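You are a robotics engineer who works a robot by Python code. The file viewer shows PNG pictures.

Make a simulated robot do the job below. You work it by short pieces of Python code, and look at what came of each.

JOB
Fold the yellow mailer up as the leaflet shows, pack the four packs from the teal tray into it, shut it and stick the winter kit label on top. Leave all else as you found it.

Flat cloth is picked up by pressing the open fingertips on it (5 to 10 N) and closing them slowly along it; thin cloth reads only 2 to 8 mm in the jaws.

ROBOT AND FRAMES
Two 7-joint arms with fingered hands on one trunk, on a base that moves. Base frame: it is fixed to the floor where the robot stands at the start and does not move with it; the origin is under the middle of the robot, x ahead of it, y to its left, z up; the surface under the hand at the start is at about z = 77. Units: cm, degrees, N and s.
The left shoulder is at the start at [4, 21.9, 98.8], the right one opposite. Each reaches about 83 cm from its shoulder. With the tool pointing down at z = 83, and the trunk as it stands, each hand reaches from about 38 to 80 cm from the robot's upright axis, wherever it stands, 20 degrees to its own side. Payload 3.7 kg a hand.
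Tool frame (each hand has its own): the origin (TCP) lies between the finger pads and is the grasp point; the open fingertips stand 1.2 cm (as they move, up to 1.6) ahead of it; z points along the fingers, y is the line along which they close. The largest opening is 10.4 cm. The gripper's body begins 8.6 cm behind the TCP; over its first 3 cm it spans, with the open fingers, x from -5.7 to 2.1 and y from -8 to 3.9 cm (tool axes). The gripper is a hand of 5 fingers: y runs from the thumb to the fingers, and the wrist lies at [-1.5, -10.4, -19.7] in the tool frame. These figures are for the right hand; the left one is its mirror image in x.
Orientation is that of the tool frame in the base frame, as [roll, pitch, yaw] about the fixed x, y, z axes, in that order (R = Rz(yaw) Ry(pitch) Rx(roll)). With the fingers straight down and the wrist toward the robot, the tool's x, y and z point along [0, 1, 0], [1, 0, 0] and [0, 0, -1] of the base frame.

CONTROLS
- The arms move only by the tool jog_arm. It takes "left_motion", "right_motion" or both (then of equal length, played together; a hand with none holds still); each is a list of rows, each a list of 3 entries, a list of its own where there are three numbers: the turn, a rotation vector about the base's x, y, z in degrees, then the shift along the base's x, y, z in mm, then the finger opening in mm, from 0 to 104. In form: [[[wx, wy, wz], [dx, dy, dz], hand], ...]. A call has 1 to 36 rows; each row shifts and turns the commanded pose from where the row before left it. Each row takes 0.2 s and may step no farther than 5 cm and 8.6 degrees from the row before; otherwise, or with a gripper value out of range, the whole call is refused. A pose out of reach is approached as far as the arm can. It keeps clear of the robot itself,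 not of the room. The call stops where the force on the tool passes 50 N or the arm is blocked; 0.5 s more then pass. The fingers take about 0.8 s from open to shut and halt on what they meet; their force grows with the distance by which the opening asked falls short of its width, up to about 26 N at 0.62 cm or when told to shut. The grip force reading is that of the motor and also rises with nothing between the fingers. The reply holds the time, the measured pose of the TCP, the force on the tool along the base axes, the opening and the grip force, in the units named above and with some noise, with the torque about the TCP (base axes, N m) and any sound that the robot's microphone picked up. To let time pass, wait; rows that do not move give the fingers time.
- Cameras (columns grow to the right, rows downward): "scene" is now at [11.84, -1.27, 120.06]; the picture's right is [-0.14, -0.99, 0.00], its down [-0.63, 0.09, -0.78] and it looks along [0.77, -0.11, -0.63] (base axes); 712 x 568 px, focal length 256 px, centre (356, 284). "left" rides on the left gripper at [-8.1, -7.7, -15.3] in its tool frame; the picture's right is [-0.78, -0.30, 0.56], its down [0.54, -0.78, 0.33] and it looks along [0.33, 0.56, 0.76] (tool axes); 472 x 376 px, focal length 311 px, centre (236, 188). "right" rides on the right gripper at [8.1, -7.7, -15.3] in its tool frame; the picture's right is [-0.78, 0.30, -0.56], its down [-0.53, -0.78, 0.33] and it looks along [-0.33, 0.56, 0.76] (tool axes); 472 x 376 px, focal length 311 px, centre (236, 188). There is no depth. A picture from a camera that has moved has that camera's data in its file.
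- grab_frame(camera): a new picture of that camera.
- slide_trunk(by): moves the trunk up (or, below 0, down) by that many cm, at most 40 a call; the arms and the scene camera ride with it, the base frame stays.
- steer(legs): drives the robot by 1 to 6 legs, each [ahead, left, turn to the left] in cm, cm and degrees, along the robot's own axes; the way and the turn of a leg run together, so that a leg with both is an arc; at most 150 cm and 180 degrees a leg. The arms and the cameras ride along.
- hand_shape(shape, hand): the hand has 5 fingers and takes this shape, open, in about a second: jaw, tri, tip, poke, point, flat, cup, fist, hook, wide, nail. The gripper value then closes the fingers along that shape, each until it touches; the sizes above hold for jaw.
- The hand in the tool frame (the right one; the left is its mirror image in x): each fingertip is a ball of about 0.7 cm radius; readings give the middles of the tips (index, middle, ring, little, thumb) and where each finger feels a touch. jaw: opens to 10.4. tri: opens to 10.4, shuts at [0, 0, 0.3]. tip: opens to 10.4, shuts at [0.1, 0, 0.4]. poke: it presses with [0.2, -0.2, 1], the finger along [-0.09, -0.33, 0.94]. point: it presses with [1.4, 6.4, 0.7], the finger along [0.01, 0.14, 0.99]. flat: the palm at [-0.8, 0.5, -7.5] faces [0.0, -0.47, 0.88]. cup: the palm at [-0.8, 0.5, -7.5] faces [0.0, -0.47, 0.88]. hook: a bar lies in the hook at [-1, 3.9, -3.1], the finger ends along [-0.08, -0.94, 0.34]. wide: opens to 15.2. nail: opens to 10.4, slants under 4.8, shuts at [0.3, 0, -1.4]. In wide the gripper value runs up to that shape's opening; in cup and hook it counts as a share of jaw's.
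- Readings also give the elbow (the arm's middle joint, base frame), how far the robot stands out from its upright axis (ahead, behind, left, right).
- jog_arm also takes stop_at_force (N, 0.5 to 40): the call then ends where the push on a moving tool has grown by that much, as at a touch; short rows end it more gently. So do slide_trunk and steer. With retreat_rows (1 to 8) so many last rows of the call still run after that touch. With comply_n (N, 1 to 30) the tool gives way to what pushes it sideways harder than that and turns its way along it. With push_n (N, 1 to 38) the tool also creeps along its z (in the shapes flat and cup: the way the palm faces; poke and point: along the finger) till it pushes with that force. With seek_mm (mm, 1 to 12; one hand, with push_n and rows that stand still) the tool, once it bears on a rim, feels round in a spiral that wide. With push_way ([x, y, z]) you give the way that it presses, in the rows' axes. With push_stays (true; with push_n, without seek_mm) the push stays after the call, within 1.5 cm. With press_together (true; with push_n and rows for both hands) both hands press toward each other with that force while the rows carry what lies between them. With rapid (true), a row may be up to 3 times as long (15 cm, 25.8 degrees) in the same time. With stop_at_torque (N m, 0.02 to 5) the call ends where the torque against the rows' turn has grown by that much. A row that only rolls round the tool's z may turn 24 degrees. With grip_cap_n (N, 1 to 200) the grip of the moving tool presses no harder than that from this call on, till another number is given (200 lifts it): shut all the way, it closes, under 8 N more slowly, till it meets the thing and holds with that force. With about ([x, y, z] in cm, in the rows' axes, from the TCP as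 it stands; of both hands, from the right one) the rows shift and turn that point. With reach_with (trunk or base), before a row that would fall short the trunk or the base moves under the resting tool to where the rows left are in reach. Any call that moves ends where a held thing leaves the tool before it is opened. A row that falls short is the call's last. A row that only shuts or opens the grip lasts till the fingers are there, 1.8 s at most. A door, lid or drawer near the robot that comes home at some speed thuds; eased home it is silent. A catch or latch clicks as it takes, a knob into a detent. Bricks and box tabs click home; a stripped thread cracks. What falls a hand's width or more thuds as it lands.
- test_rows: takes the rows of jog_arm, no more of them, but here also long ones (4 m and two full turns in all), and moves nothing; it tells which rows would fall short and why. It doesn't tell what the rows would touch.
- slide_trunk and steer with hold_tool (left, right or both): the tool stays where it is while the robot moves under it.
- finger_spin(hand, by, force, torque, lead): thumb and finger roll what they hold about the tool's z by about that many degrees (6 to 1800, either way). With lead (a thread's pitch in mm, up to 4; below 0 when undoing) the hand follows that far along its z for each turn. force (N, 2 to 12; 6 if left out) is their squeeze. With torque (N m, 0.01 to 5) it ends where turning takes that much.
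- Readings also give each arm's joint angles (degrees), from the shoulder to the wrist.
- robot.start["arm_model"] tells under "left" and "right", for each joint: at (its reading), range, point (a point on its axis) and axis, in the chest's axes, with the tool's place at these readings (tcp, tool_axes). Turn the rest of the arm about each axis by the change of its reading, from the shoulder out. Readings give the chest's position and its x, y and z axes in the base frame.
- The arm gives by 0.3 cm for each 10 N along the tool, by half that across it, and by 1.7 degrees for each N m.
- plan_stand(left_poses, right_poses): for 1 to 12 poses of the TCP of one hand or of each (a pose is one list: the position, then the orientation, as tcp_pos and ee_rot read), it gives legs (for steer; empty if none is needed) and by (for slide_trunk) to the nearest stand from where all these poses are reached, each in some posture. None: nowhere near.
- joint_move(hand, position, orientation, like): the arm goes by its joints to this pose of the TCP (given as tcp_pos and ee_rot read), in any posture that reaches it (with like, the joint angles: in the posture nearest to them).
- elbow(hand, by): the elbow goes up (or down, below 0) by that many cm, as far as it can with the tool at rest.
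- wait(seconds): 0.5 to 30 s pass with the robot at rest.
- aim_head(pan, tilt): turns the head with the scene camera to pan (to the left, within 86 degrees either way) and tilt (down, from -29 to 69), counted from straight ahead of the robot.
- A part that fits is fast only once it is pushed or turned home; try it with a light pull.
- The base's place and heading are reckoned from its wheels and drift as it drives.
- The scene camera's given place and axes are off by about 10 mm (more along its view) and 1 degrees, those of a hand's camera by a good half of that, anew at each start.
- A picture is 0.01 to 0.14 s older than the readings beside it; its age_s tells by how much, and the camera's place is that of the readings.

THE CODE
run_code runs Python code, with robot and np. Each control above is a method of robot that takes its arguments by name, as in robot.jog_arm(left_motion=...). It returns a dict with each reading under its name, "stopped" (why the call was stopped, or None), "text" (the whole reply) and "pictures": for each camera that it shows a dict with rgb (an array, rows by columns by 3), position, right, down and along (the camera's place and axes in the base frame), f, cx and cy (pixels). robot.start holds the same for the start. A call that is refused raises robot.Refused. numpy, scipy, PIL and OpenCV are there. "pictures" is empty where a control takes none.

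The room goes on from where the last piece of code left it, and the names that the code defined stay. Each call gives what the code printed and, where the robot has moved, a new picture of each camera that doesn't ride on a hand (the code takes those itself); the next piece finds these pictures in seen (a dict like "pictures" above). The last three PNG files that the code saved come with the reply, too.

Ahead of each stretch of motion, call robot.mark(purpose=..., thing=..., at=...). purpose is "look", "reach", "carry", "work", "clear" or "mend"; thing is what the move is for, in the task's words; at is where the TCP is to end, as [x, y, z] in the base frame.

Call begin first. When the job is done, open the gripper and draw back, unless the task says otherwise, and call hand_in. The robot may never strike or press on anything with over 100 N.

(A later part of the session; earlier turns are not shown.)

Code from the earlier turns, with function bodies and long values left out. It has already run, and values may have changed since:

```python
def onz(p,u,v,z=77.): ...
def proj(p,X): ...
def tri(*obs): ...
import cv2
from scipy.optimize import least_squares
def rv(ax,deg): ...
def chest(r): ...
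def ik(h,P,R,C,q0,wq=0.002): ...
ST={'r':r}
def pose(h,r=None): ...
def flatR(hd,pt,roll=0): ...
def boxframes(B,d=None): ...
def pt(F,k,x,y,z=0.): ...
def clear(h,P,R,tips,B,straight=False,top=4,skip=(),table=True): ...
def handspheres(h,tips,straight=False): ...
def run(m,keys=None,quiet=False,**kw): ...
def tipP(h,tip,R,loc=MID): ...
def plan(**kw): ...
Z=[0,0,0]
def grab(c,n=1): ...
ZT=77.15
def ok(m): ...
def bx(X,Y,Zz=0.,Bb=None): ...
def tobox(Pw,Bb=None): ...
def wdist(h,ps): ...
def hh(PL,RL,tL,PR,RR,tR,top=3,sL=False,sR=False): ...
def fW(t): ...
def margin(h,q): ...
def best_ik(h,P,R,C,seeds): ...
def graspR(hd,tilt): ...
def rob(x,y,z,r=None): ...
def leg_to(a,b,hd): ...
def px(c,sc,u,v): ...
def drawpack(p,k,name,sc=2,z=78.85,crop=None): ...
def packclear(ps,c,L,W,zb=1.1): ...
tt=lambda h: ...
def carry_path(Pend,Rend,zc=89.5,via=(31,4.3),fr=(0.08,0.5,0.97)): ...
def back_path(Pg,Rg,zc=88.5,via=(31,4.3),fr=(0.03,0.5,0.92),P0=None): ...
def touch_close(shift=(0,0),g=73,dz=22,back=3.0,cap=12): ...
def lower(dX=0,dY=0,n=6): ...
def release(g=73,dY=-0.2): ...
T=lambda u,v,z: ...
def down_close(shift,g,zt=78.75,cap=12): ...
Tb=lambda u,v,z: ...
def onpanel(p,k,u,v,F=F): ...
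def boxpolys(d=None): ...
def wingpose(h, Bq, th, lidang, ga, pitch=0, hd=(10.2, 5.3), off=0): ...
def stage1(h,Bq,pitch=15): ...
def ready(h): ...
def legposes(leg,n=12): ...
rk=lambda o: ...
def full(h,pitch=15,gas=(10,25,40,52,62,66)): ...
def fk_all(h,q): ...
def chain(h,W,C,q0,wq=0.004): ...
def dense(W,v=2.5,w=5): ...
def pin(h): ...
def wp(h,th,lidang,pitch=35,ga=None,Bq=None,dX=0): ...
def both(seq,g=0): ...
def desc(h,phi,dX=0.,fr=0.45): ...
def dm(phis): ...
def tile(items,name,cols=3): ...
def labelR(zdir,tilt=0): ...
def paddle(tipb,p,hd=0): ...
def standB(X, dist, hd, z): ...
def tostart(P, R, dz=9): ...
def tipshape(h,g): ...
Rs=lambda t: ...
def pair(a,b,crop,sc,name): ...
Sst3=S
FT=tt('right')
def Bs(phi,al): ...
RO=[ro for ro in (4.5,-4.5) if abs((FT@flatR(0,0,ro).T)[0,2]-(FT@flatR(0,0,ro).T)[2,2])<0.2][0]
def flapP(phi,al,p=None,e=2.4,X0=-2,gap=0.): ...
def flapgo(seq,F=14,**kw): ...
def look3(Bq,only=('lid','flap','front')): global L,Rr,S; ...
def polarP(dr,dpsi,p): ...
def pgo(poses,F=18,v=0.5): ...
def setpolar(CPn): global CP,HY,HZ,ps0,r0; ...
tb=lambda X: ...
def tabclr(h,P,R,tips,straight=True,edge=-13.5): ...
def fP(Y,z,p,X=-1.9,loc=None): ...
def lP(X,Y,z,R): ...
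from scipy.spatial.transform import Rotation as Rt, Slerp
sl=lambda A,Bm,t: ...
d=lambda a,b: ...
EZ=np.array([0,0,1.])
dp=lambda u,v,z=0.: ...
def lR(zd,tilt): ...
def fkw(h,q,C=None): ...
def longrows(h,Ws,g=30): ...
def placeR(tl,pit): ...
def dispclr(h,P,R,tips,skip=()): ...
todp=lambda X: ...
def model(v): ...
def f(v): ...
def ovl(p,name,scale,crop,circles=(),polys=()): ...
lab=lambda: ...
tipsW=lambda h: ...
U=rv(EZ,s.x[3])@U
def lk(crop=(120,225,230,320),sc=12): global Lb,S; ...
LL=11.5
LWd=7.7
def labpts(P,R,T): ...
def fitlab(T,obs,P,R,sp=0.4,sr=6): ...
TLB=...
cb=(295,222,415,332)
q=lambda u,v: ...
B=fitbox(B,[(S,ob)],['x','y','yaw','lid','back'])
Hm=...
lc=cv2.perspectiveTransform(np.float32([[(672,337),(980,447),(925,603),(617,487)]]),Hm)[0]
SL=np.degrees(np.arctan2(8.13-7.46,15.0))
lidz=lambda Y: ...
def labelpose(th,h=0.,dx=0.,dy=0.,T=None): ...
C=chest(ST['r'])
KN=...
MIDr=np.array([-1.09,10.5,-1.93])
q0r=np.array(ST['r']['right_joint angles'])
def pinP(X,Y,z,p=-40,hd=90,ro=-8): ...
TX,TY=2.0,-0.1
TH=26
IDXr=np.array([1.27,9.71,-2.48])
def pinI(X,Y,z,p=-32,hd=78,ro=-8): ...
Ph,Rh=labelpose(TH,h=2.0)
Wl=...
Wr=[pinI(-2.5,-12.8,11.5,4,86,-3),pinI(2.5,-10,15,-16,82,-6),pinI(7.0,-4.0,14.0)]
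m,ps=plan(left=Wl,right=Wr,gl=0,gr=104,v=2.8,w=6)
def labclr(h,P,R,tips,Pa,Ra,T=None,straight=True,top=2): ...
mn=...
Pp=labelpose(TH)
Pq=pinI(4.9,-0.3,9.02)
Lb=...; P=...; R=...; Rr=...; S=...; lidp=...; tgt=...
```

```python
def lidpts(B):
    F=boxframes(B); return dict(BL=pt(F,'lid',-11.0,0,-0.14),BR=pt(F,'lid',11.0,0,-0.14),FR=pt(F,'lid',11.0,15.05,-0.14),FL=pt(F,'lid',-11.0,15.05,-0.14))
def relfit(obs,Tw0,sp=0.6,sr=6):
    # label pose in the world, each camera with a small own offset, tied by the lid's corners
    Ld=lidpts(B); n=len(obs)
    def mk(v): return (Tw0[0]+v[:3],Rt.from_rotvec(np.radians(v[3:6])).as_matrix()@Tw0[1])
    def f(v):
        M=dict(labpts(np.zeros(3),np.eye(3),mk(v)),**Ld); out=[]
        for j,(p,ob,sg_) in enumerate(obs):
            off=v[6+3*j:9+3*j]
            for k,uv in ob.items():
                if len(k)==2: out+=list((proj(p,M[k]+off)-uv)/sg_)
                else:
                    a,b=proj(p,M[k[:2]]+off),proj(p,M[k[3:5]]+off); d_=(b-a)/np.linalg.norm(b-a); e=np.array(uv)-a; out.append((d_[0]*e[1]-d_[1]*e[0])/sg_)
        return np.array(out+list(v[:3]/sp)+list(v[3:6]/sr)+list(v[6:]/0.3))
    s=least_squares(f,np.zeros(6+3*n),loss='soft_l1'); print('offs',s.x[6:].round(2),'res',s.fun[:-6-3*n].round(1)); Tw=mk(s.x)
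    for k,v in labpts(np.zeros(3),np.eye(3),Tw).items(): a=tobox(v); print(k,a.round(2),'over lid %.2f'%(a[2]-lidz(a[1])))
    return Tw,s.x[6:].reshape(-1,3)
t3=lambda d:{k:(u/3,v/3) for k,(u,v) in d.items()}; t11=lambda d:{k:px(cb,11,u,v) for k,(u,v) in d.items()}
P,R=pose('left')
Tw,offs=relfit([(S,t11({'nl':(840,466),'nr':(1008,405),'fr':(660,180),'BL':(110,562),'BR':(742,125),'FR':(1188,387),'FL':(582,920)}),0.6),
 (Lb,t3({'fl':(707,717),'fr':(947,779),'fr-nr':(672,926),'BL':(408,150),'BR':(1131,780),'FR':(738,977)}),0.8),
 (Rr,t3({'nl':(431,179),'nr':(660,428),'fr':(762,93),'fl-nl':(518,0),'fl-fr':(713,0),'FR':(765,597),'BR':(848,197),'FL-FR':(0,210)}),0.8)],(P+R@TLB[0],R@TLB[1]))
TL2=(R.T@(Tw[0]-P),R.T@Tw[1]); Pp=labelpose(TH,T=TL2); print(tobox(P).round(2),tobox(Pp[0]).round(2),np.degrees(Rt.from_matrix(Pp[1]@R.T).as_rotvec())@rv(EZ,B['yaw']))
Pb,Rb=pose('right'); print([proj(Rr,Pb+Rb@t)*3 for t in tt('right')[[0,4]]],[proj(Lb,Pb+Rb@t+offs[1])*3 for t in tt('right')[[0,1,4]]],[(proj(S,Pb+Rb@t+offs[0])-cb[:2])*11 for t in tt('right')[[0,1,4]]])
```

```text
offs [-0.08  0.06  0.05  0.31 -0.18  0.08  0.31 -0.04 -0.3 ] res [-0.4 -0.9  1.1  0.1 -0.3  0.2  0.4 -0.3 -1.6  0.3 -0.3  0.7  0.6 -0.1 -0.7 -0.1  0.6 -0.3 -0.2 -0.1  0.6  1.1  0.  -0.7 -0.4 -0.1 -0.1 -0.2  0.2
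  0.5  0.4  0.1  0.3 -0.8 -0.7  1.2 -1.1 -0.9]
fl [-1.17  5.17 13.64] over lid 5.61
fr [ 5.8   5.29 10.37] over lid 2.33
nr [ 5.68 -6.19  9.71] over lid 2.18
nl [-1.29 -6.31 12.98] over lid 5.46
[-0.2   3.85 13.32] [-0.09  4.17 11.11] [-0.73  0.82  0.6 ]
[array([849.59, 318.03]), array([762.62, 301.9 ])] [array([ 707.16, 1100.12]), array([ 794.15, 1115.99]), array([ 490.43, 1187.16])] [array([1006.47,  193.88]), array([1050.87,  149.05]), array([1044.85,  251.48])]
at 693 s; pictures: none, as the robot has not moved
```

```python
TLB=TL2; Pp=labelpose(TH,h=-0.05)
for p_,ro in ((-32,-8),(-32,-16),(-38,-16),(-38,-22),(-44,-20)):
    Pq=pinI(4.9,-0.2,9.02,p_,78,ro); print(p_,ro,labclr('right',*Pq,tt('right'),*Pp,top=4),clear('right',*Pq,tt('right'),B,True,1,table=False),tabclr('right',*Pq,tt('right')))
PIN=dict(p=-38,hd=78,ro=-18)
Wr=[pinI(6.3,-1.6,12.0,-36,78,-14),pinI(5.15,-0.2,9.6,**PIN)]
m,ps=plan(left=[Pp],right=Wr,gl=0,gr=104,v=0.9,w=2.5); n=len(ps['left'])
ml,psl=plan(left=[Pp],gl=0,n=n-2); m['left_motion']=ml['left_motion']+[[Z,Z,0]]*2; pl=psl['left']+[psl['left'][-1]]*2
print(n,[labclr('right',*b,tt('right'),*a,top=1)[0] for a,b in zip(pl,ps['right'])])
def lk3():
    global S,Lb,Rr
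    S=grab('scene',3); Lb=grab('left',3); Rr=grab('right',3)
    for p,nm,sc,cr,o in ((S,'s.png',11,cb,offs[0]),(Lb,'l.png',3,(0,0,472,376),offs[1]),(Rr,'r.png',3,(0,0,472,376),offs[2])):
        ovl(dict(p,position=p['position']-o),nm,sc,cr,[],[tgt,lidp])
tgt=[bx(TX+a*LWd/2,TY+b*LL/2,lidz(TY+b*LL/2)) for a,b in ((-1,-1),(1,-1),(1,1),(-1,1))]
if ok(m):
    robot.mark(purpose='carry',thing='winter kit label',at=Pp[0].round(1).tolist())
    r=run(m,stop_at_force=5); lk3(); P,R=pose('left'); Pb,Rb=pose('right'); print(tobox(P).round(2),tobox(Pb+Rb@tt('right')[0]).round(2))
```

```text
-32 -8 [(0.0, 'idxtip'), (0.7, 'thtip'), (0.8, 'idx'), (1.1, 'midtip')] [(0.1, 'lid', 'midtip')] (7.9, 'midtip')
-32 -16 [(0.0, 'idxtip'), (0.4, 'thtip'), (0.8, 'idx'), (1.2, 'midtip')] [(0.4, 'lid', 'midtip')] (8.2, 'midtip')
-38 -16 [(0.0, 'idxtip'), (0.8, 'thtip'), (0.9, 'idx'), (1.1, 'midtip')] [(0.3, 'lid', 'midtip')] (8.1, 'midtip')
-38 -22 [(0.0, 'idxtip'), (0.7, 'thtip'), (0.9, 'idx'), (1.2, 'midtip')] [(0.5, 'lid', 'midtip')] (8.2, 'midtip')
-44 -20 [(0.0, 'idxtip'), (1.0, 'idx'), (1.1, 'midtip'), (1.1, 'thtip')] [(0.3, 'lid', 'midtip')] (8.0, 'midtip')
6 [(3.8, 'idxtip'), (3.6, 'idxtip'), (3.4, 'idxtip'), (3.0, 'idxtip'), (1.9, 'idxtip'), (0.7, 'idxtip')]
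time: 695.8 | left_tcp_pos: [66.61, -3.5, 88.21] | left_ee_rot: [-120.6, -6.4, -173.4] | left_ft_force: [-0.3, 0.2, -0.3] | left_moment: [0.01, 0.0, 0.01] | left_gripper_width: 0.54 | left_finger_force: 11.3 | left_touch: [[-0.11, 0.2, 0.24], -, -, -, [-0.07, 0.19, 0.22]] | left_joint angles: [60.9, 11.8, -41.8, 65.2, 56.3, -89.4, 165.7] | right_tcp_pos: [54.24, -12.67, 86.38] | right_ee_rot: [-169.4, 10.8, 101.5] | right_ft_force: [-0.7, -0.5, 0.3] | right_moment: [0.01, 0.01, -0.03] | right_gripper_width: 0.0 | right_finger_force: 0.0 | right_joint angles: [100.6, 25.4, -117.3, 81.9, 85.2, -45.2, 14.9] | left joints allow a turn about the tool's z of: [150.0, -50.0] | right joints allow a turn about the tool's z of: [120.0, -70.0] | robot x, y, heading: [11.21, 28.43, -32.8] | chest position: [11.37, 28.2, 113.07] | stops so far: 1, the hardest at 53 N
[ 0.03  4.26 10.99] [ 4.92 -0.01  9.56]
at 696 s; pictures: scene, s.png, l.png, r.png
```

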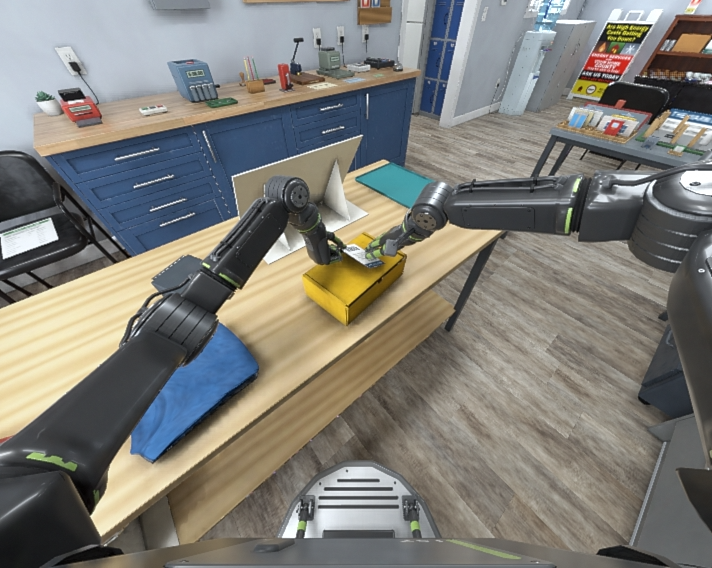

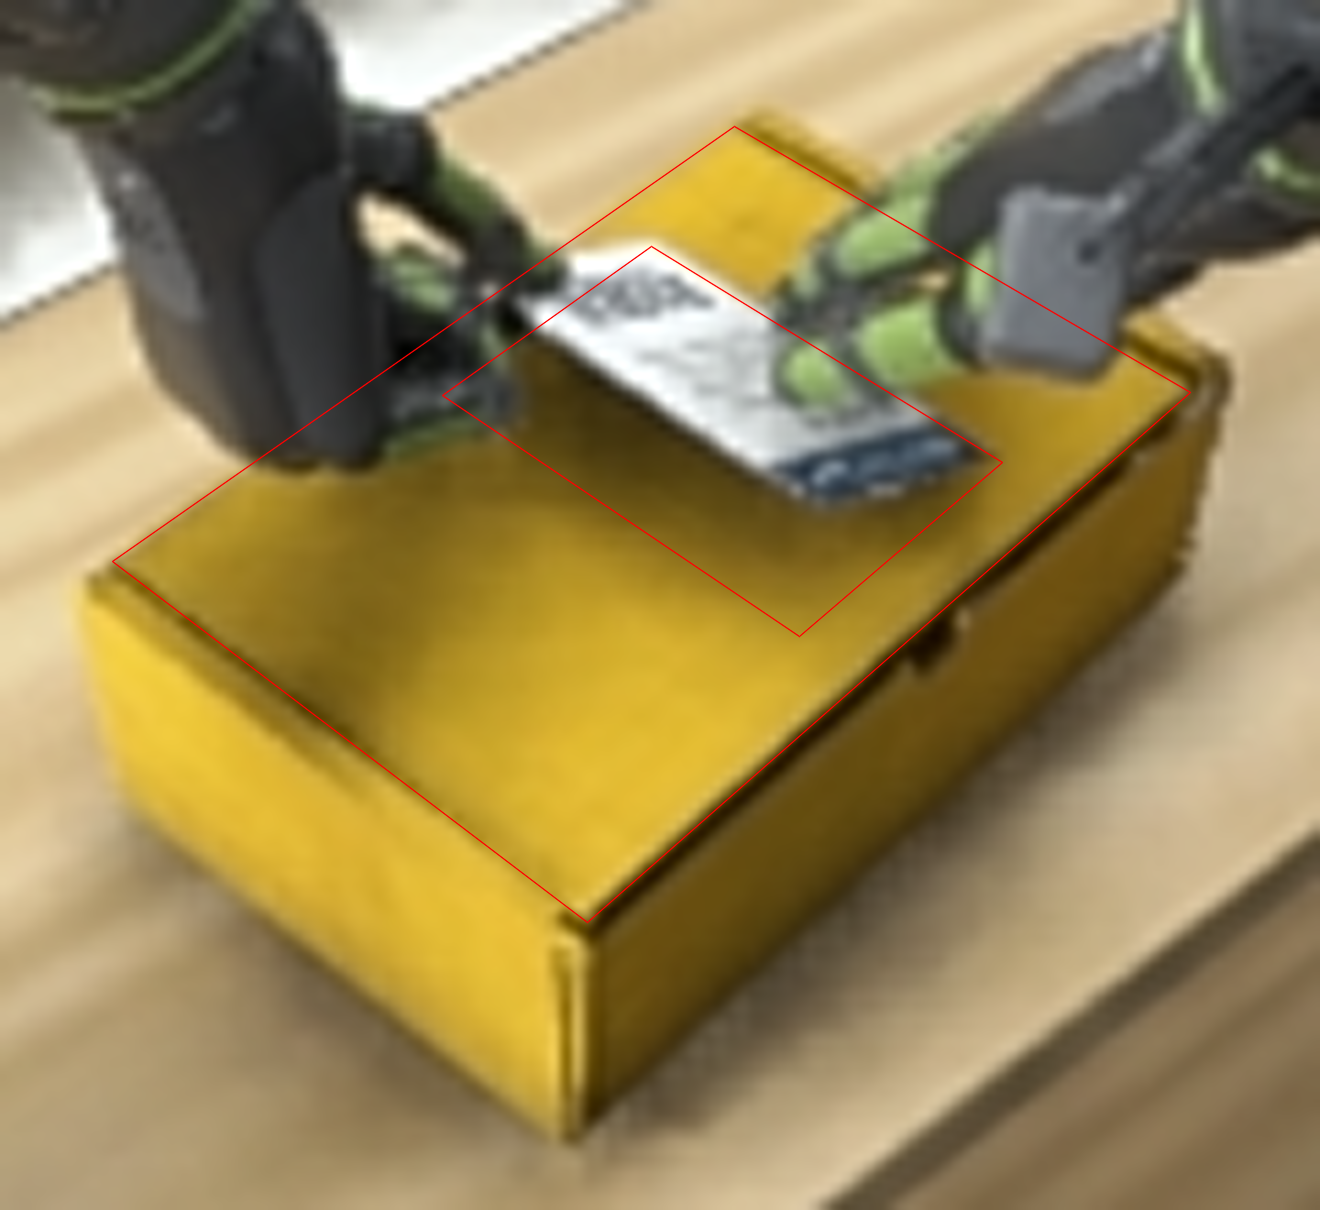

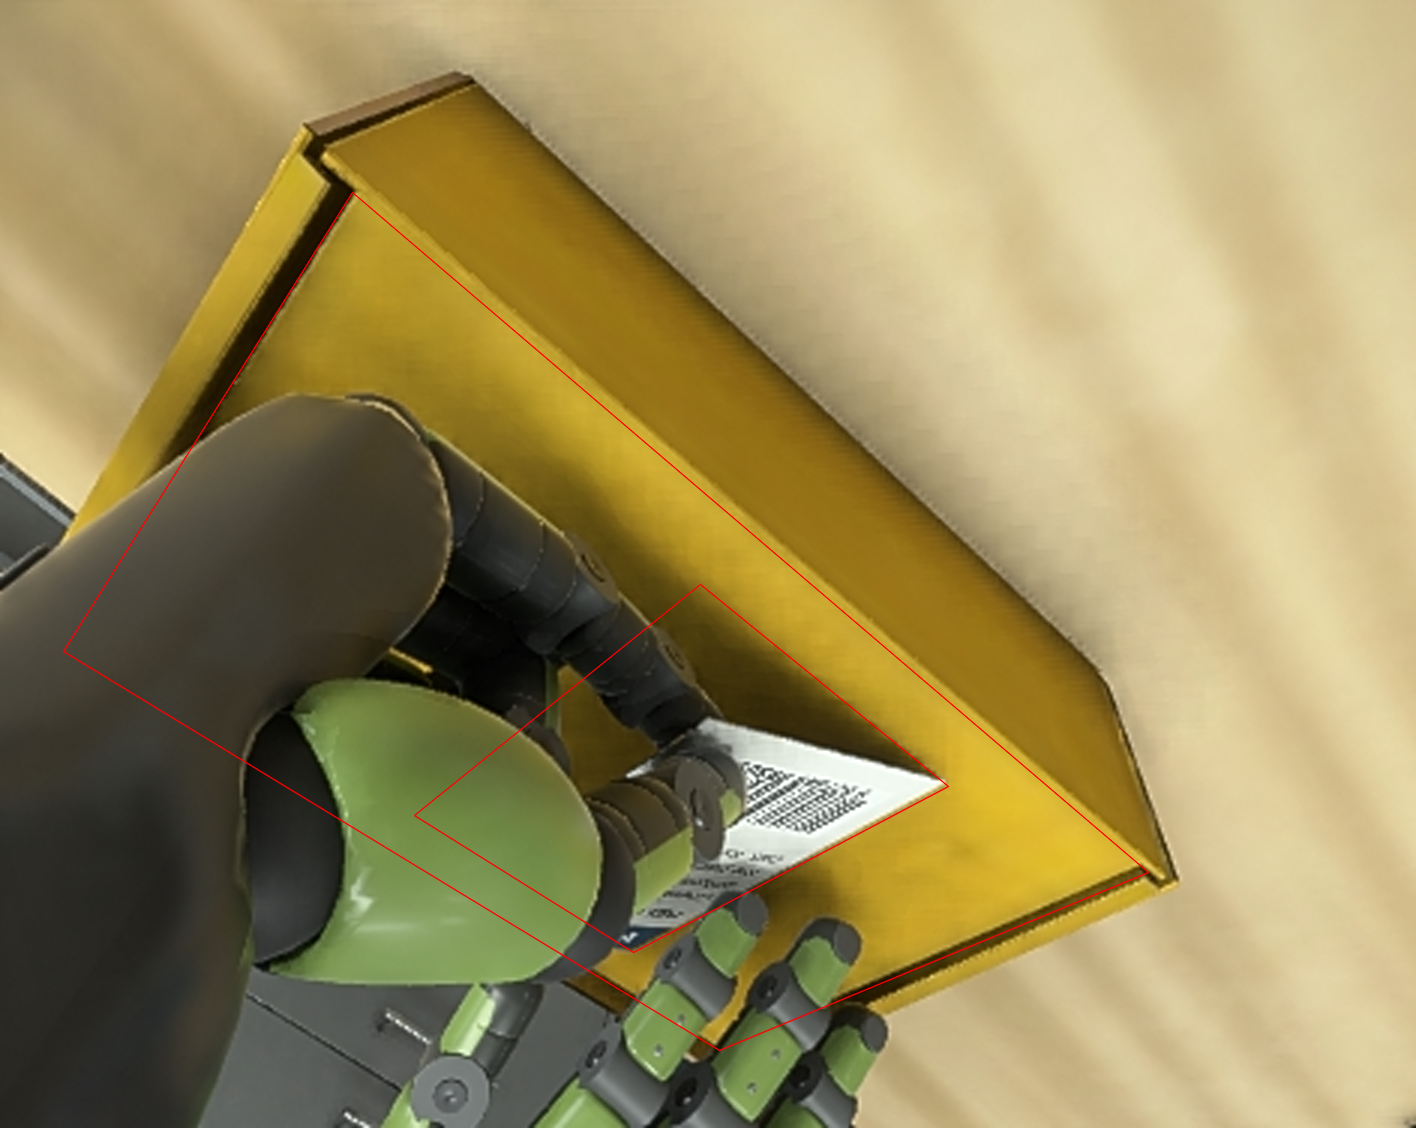

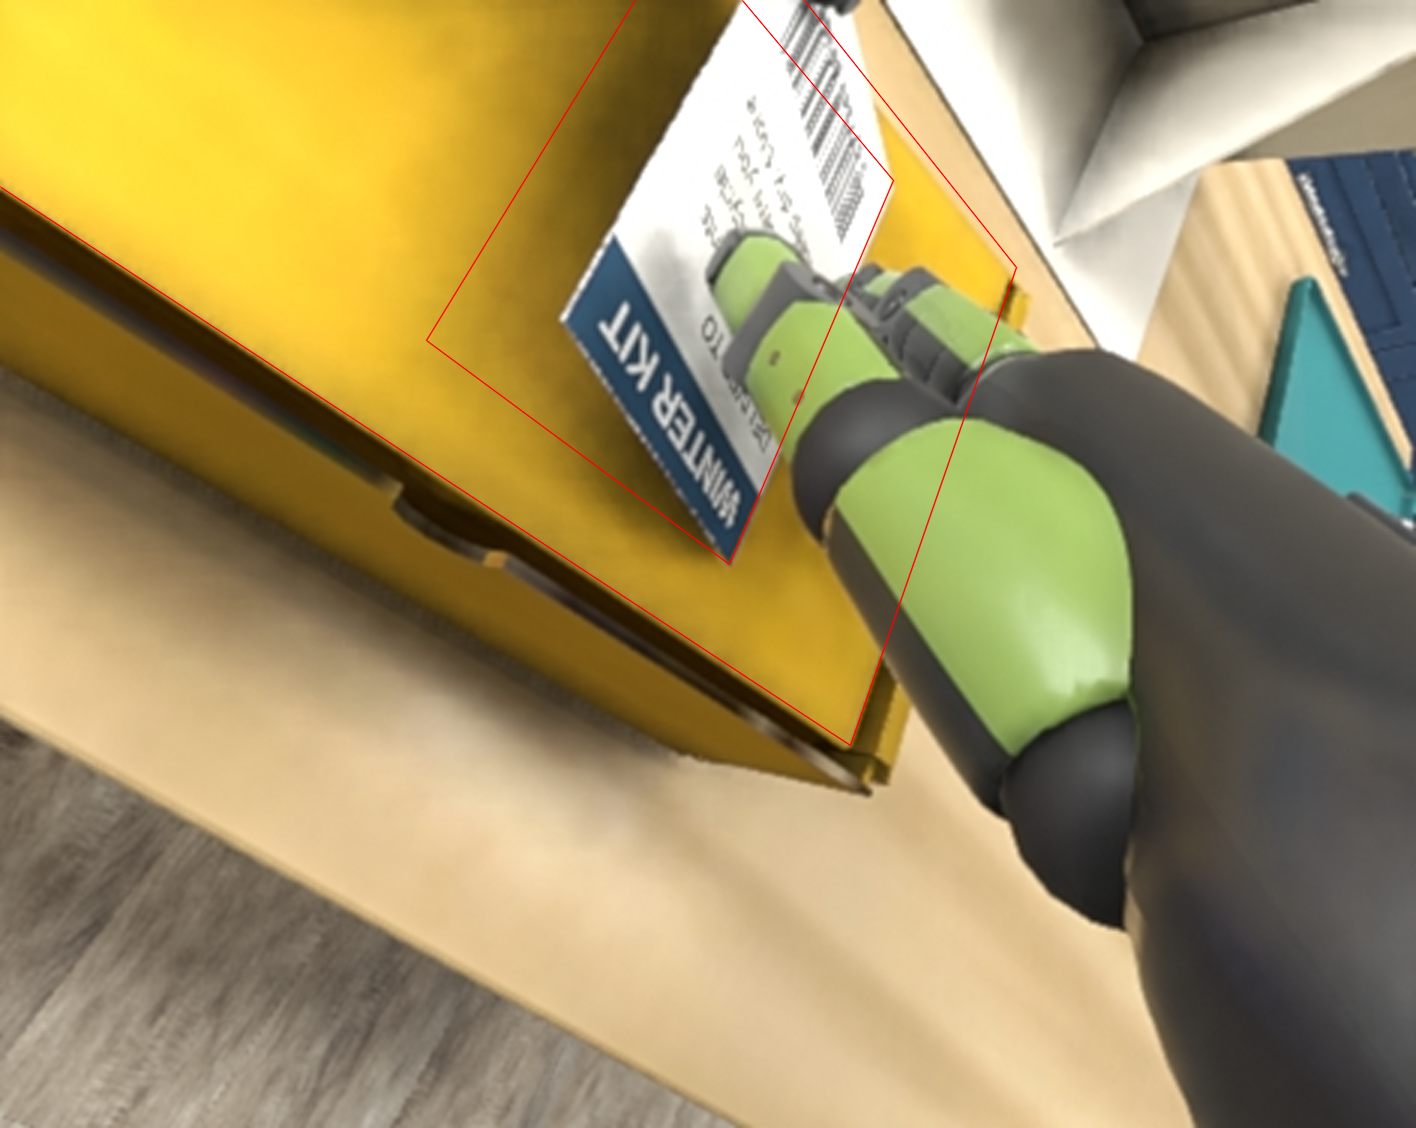

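```python
robot.mark(purpose='work',thing='winter kit label',at=(Pb+[0,0,-0.55]).round(1).tolist())
r=run({'right_motion':[[Z,[0,0,-1.0],104]]*8},keys=['left','right'],stop_at_force=1.5)
Pb,Rb=pose('right'); print(tobox(Pb+Rb@tt('right')[0]).round(2))
r=run({'right_motion':[[Z,Z,104]]*4},keys=['left','right'],push_n=2.5,push_way=[0,0,-1],push_stays=True)
lk3(); P,R=pose('left'); Pb,Rb=pose('right'); print(tobox(P).round(2),[tobox(Pb+Rb@t).round(2) for t in tt('right')])
```

```text
time: 697.9 | left_tcp_pos: [66.6, -3.49, 88.2] | left_ee_rot: [-120.6, -6.4, -173.4] | left_ft_force: [0.3, -0.2, -0.8] | left_moment: [0.01, 0.01, 0.02] | left_gripper_width: 0.54 | left_finger_force: 11.6 | left_touch: [[-0.08, 0.33, 0.17], -, -, -, [-0.09, 0.21, 0.24]] | left_joint angles: [60.9, 11.8, -41.8, 65.2, 56.3, -89.4, 165.7] | right_tcp_pos: [54.2, -12.72, 85.5] | right_ee_rot: [-169.5, 10.5, 101.3] | right_ft_force: [0.9, -0.1, 0.5] | right_moment: [0.03, -0.06, -0.03] | right_gripper_width: 9.58 | right_finger_force: 0.0 | right_touch: [[1.48, 9.72, -1.99], -, -, -, -] | right_joint angles: [99.6, 25.5, -117.4, 81.6, 84.4, -44.4, 15.0] | right joints allow a turn about the tool's z of: [120.0, -70.0] | robot x, y, heading: [11.21, 28.43, -32.8] | chest position: [11.36, 28.2, 113.07] | stops so far: 1, the hardest at 53 N
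[ 4.99 -0.06  8.71]
time: 698.9 | left_tcp_pos: [66.6, -3.49, 88.21] | left_ee_rot: [-120.6, -6.4, -173.4] | left_ft_force: [1.0, 0.4, 0.6] | left_mean force: [0.04, -0.2, -0.12] | left_moment: [0.0, 0.04, 0.01] | left_gripper_width: 0.54 | left_finger_force: 12.3 | left_touch: [[-0.04, 0.2, 0.19], -, -, -, [-0.09, 0.23, 0.18]] | left_joint angles: [60.9, 11.8, -41.8, 65.2, 56.3, -89.4, 165.7] | right_tcp_pos: [54.24, -12.77, 85.31] | right_ee_rot: [-169.7, 10.6, 101.3] | right_ft_force: [-0.8, -1.0, 3.2] | right_mean force: [0.12, -0.24, 1.26] | right_still pressing with: 2.5 | right_moment: [0.05, -0.22, -0.04] | right_gripper_width: 0.0 | right_finger_force: 0.1 | right_touch: [[1.48, 9.8, -2.1], -, -, -, -] | right_joint angles: [99.4, 25.6, -117.4, 81.7, 84.0, -44.1, 15.2] | right joints allow a turn about the tool's z of: [120.0, -70.0] | robot x, y, heading: [11.21, 28.43, -32.8] | chest position: [11.34, 28.21, 113.07] | stops so far: 1, the hardest at 53 N
[ 0.02  4.25 10.99] [array([ 5.09, -0.08,  8.6 ]), array([7.53, 0.7 , 8.35]), array([ 9.59, -0.27,  9.28]), array([11.28, -2.46, 11.27]), array([ 1.61, -3.51, 10.87])]
at 699 s; pictures: scene, s.png, l.png, r.png
```

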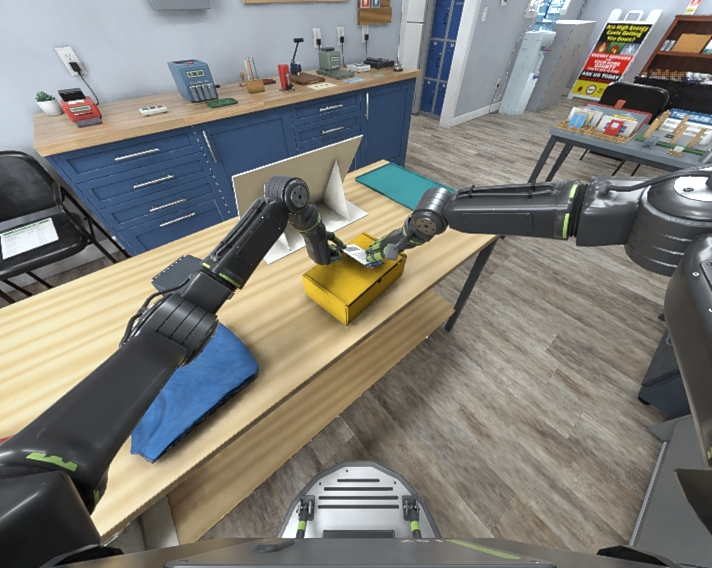

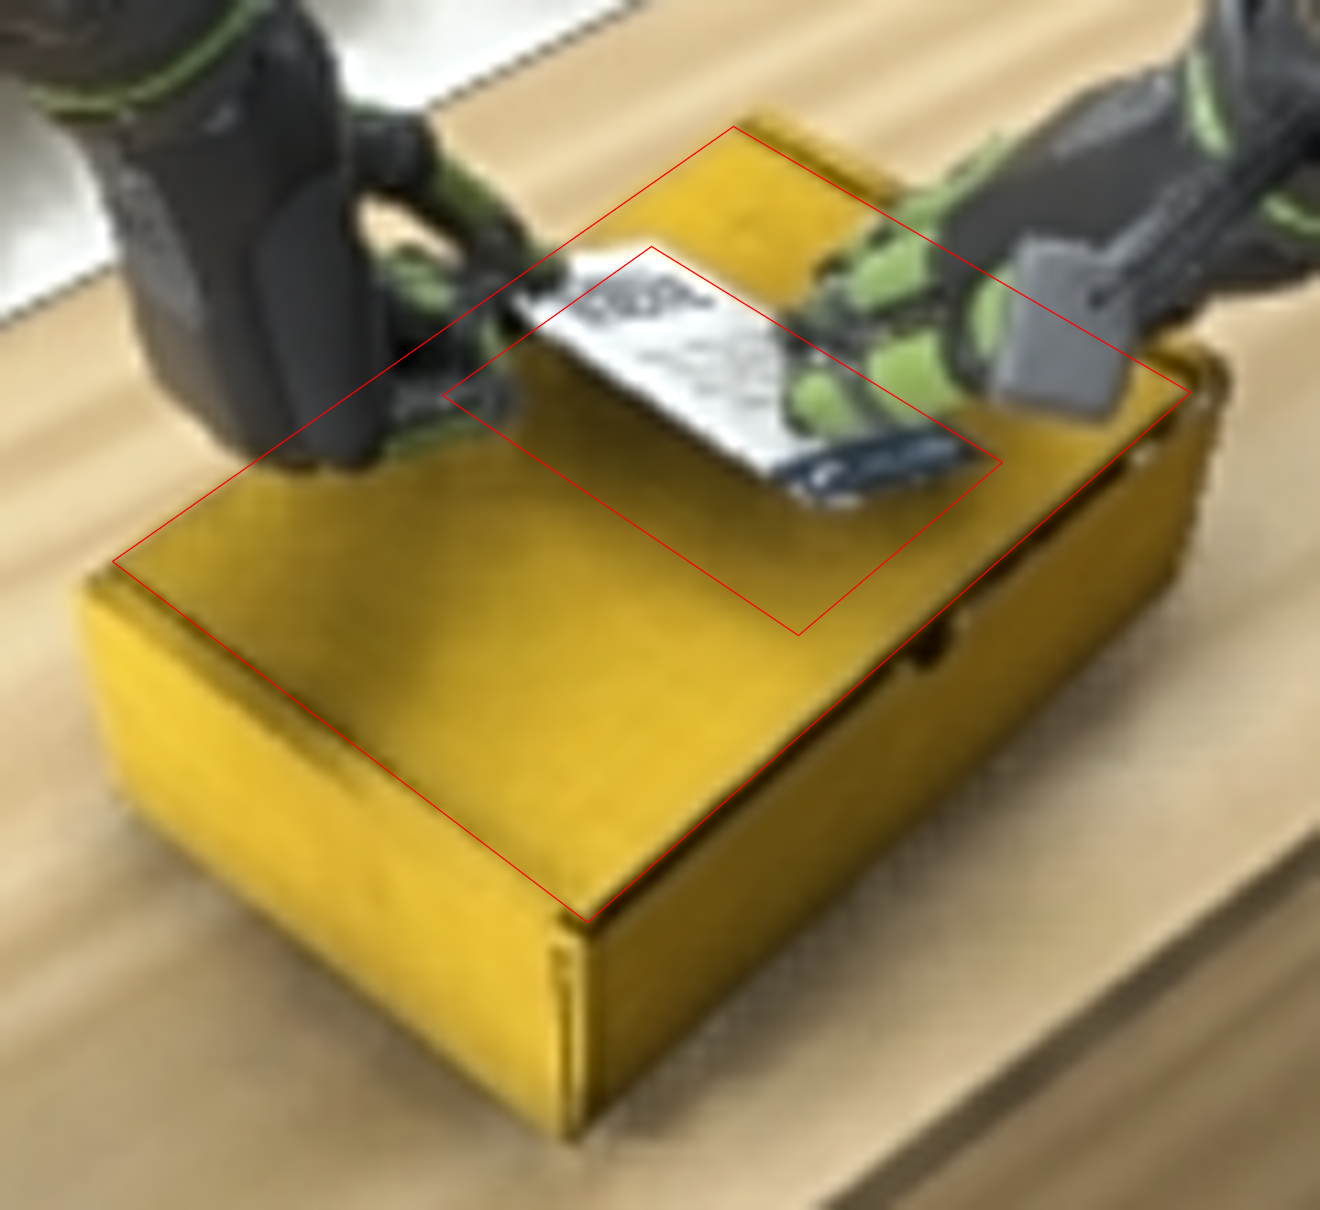

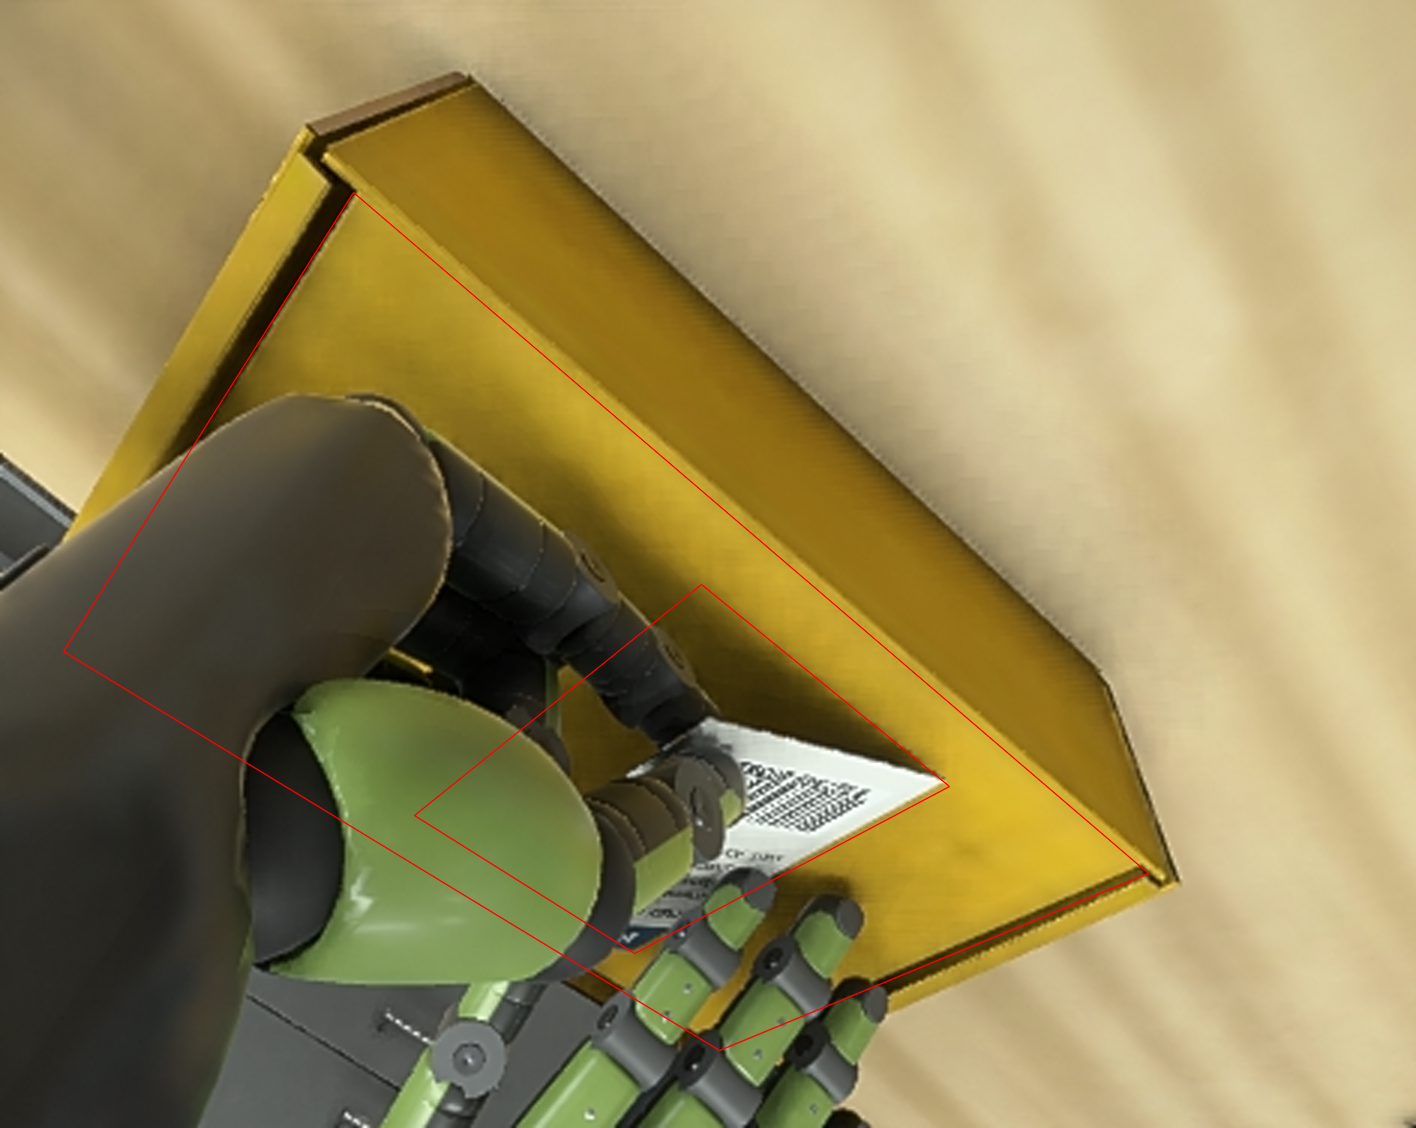

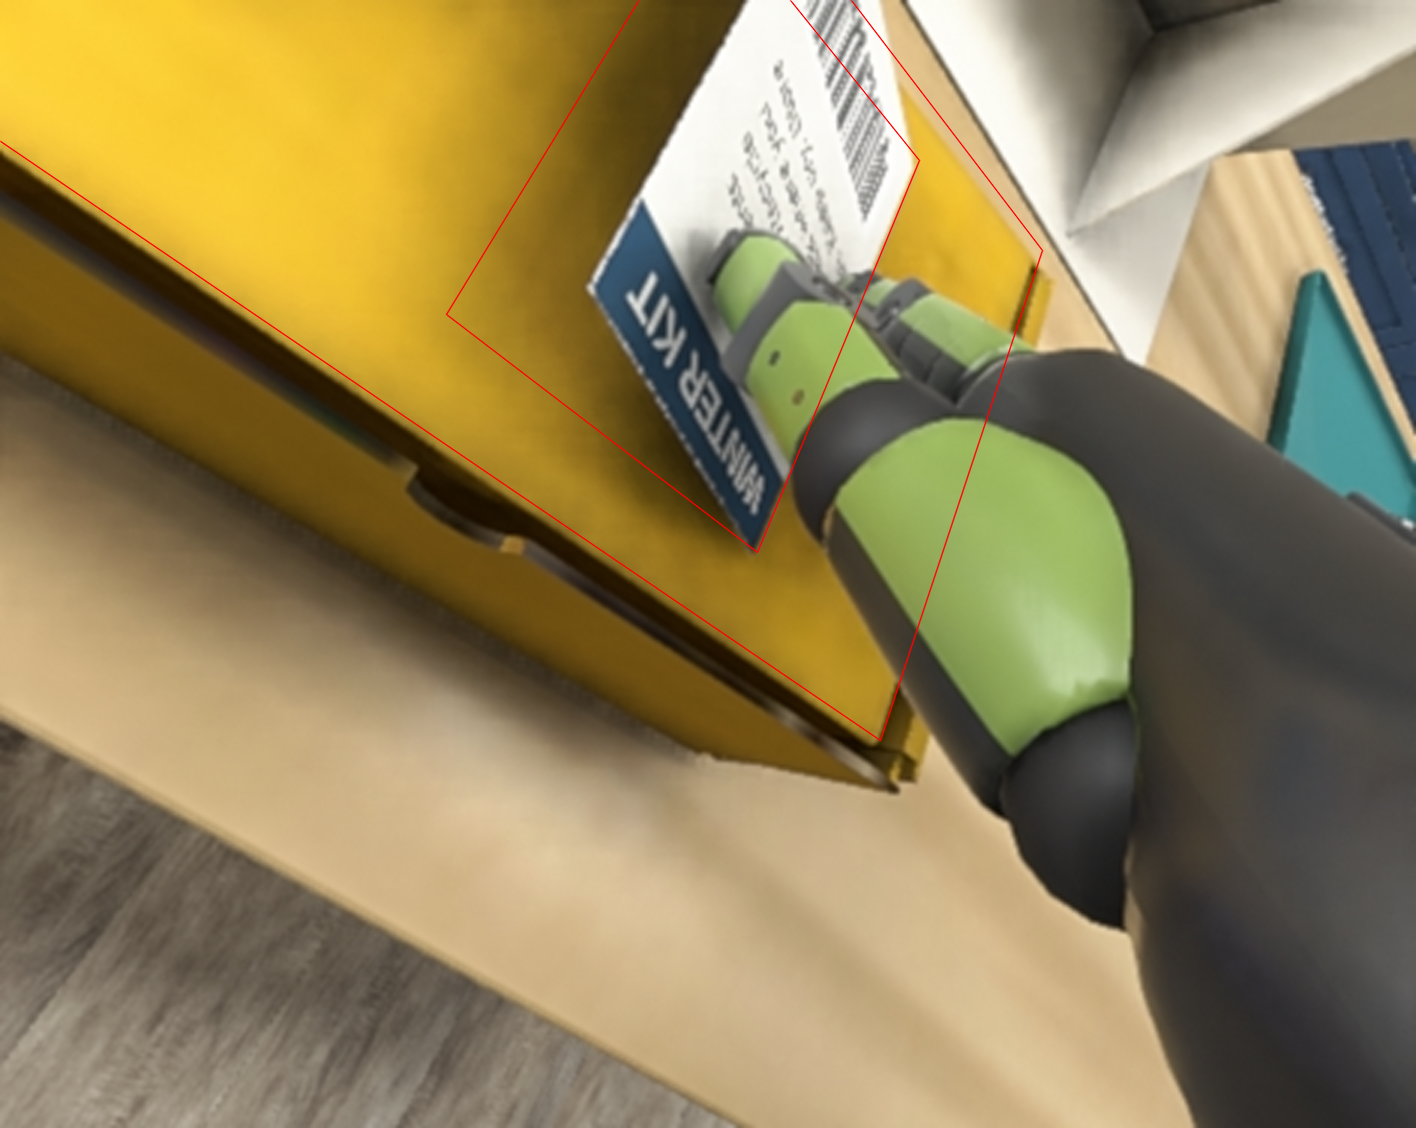

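```python
P,R=pose('left'); Rw=R@TLB[1]; vv=Rw[:,1]; nn=-Rw[:,2]; print((vv@rv(EZ,B['yaw'])).round(2),(nn@rv(EZ,B['yaw'])).round(2))
steps=[(nn*0.2,6),(nn*0.2,12),(nn*0.0,12)]+[(-vv*0.5,12)]*5+[(-vv*1.0,14),(-vv*1.6+EZ*0.3,20),(-vv*2.0+EZ*0.6,30)]
m={'left_motion':[[Z,(np.array(d_)*10).round(2).tolist(),g] for d_,g in steps]}
Pe=P+sum(d_ for d_,g in steps); print(tobox(Pe))
if ok(m):
    robot.mark(purpose='clear',thing='winter kit label',at=Pe.round(1).tolist())
    r=run(m,keys=['left','right']); lk3(); Pb,Rb=pose('right'); print([tobox(Pb+Rb@t).round(2) for t in tt('right')])
```

```text
[ 0.9   0.01 -0.44] [ 0.44 -0.04  0.9 ]
[-6.19  4.13 15.36]
time: 702.2 | left_tcp_pos: [64.86, 2.24, 92.54] | left_ee_rot: [-120.6, -6.4, -173.4] | left_ft_force: [0.9, 0.3, 0.5] | left_moment: [-0.03, -0.01, 0.02] | left_gripper_width: 2.9 | left_finger_force: 0.0 | left_joint angles: [57.7, 19.9, -37.6, 83.3, 60.0, -98.7, 172.3] | right_tcp_pos: [54.13, -12.69, 85.24] | right_ee_rot: [-169.6, 10.7, 101.3] | right_ft_force: [-0.2, 0.0, 1.3] | right_still pressing with: 2.5 | right_moment: [-0.01, -0.2, -0.03] | right_gripper_width: 9.59 | right_finger_force: 0.0 | right_touch: [-, [-0.97, 10.76, -1.54], -, -, -] | right_joint angles: [99.1, 25.5, -117.5, 81.4, 83.8, -43.9, 15.3] | left joints allow a turn about the tool's z of: [360.0, -20.0] | robot x, y, heading: [11.21, 28.43, -32.8] | chest position: [11.34, 28.15, 113.14] | stops so far: 1, the hardest at 53 N
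[array([ 4.99, -0.29,  8.33]), array([7.41, 0.61, 8.41]), array([ 9.49, -0.35,  9.2 ]), array([11.17, -2.54, 11.2 ]), array([ 1.5 , -3.48, 10.83])]
at 702 s; pictures: scene, s.png, l.png, r.png
```

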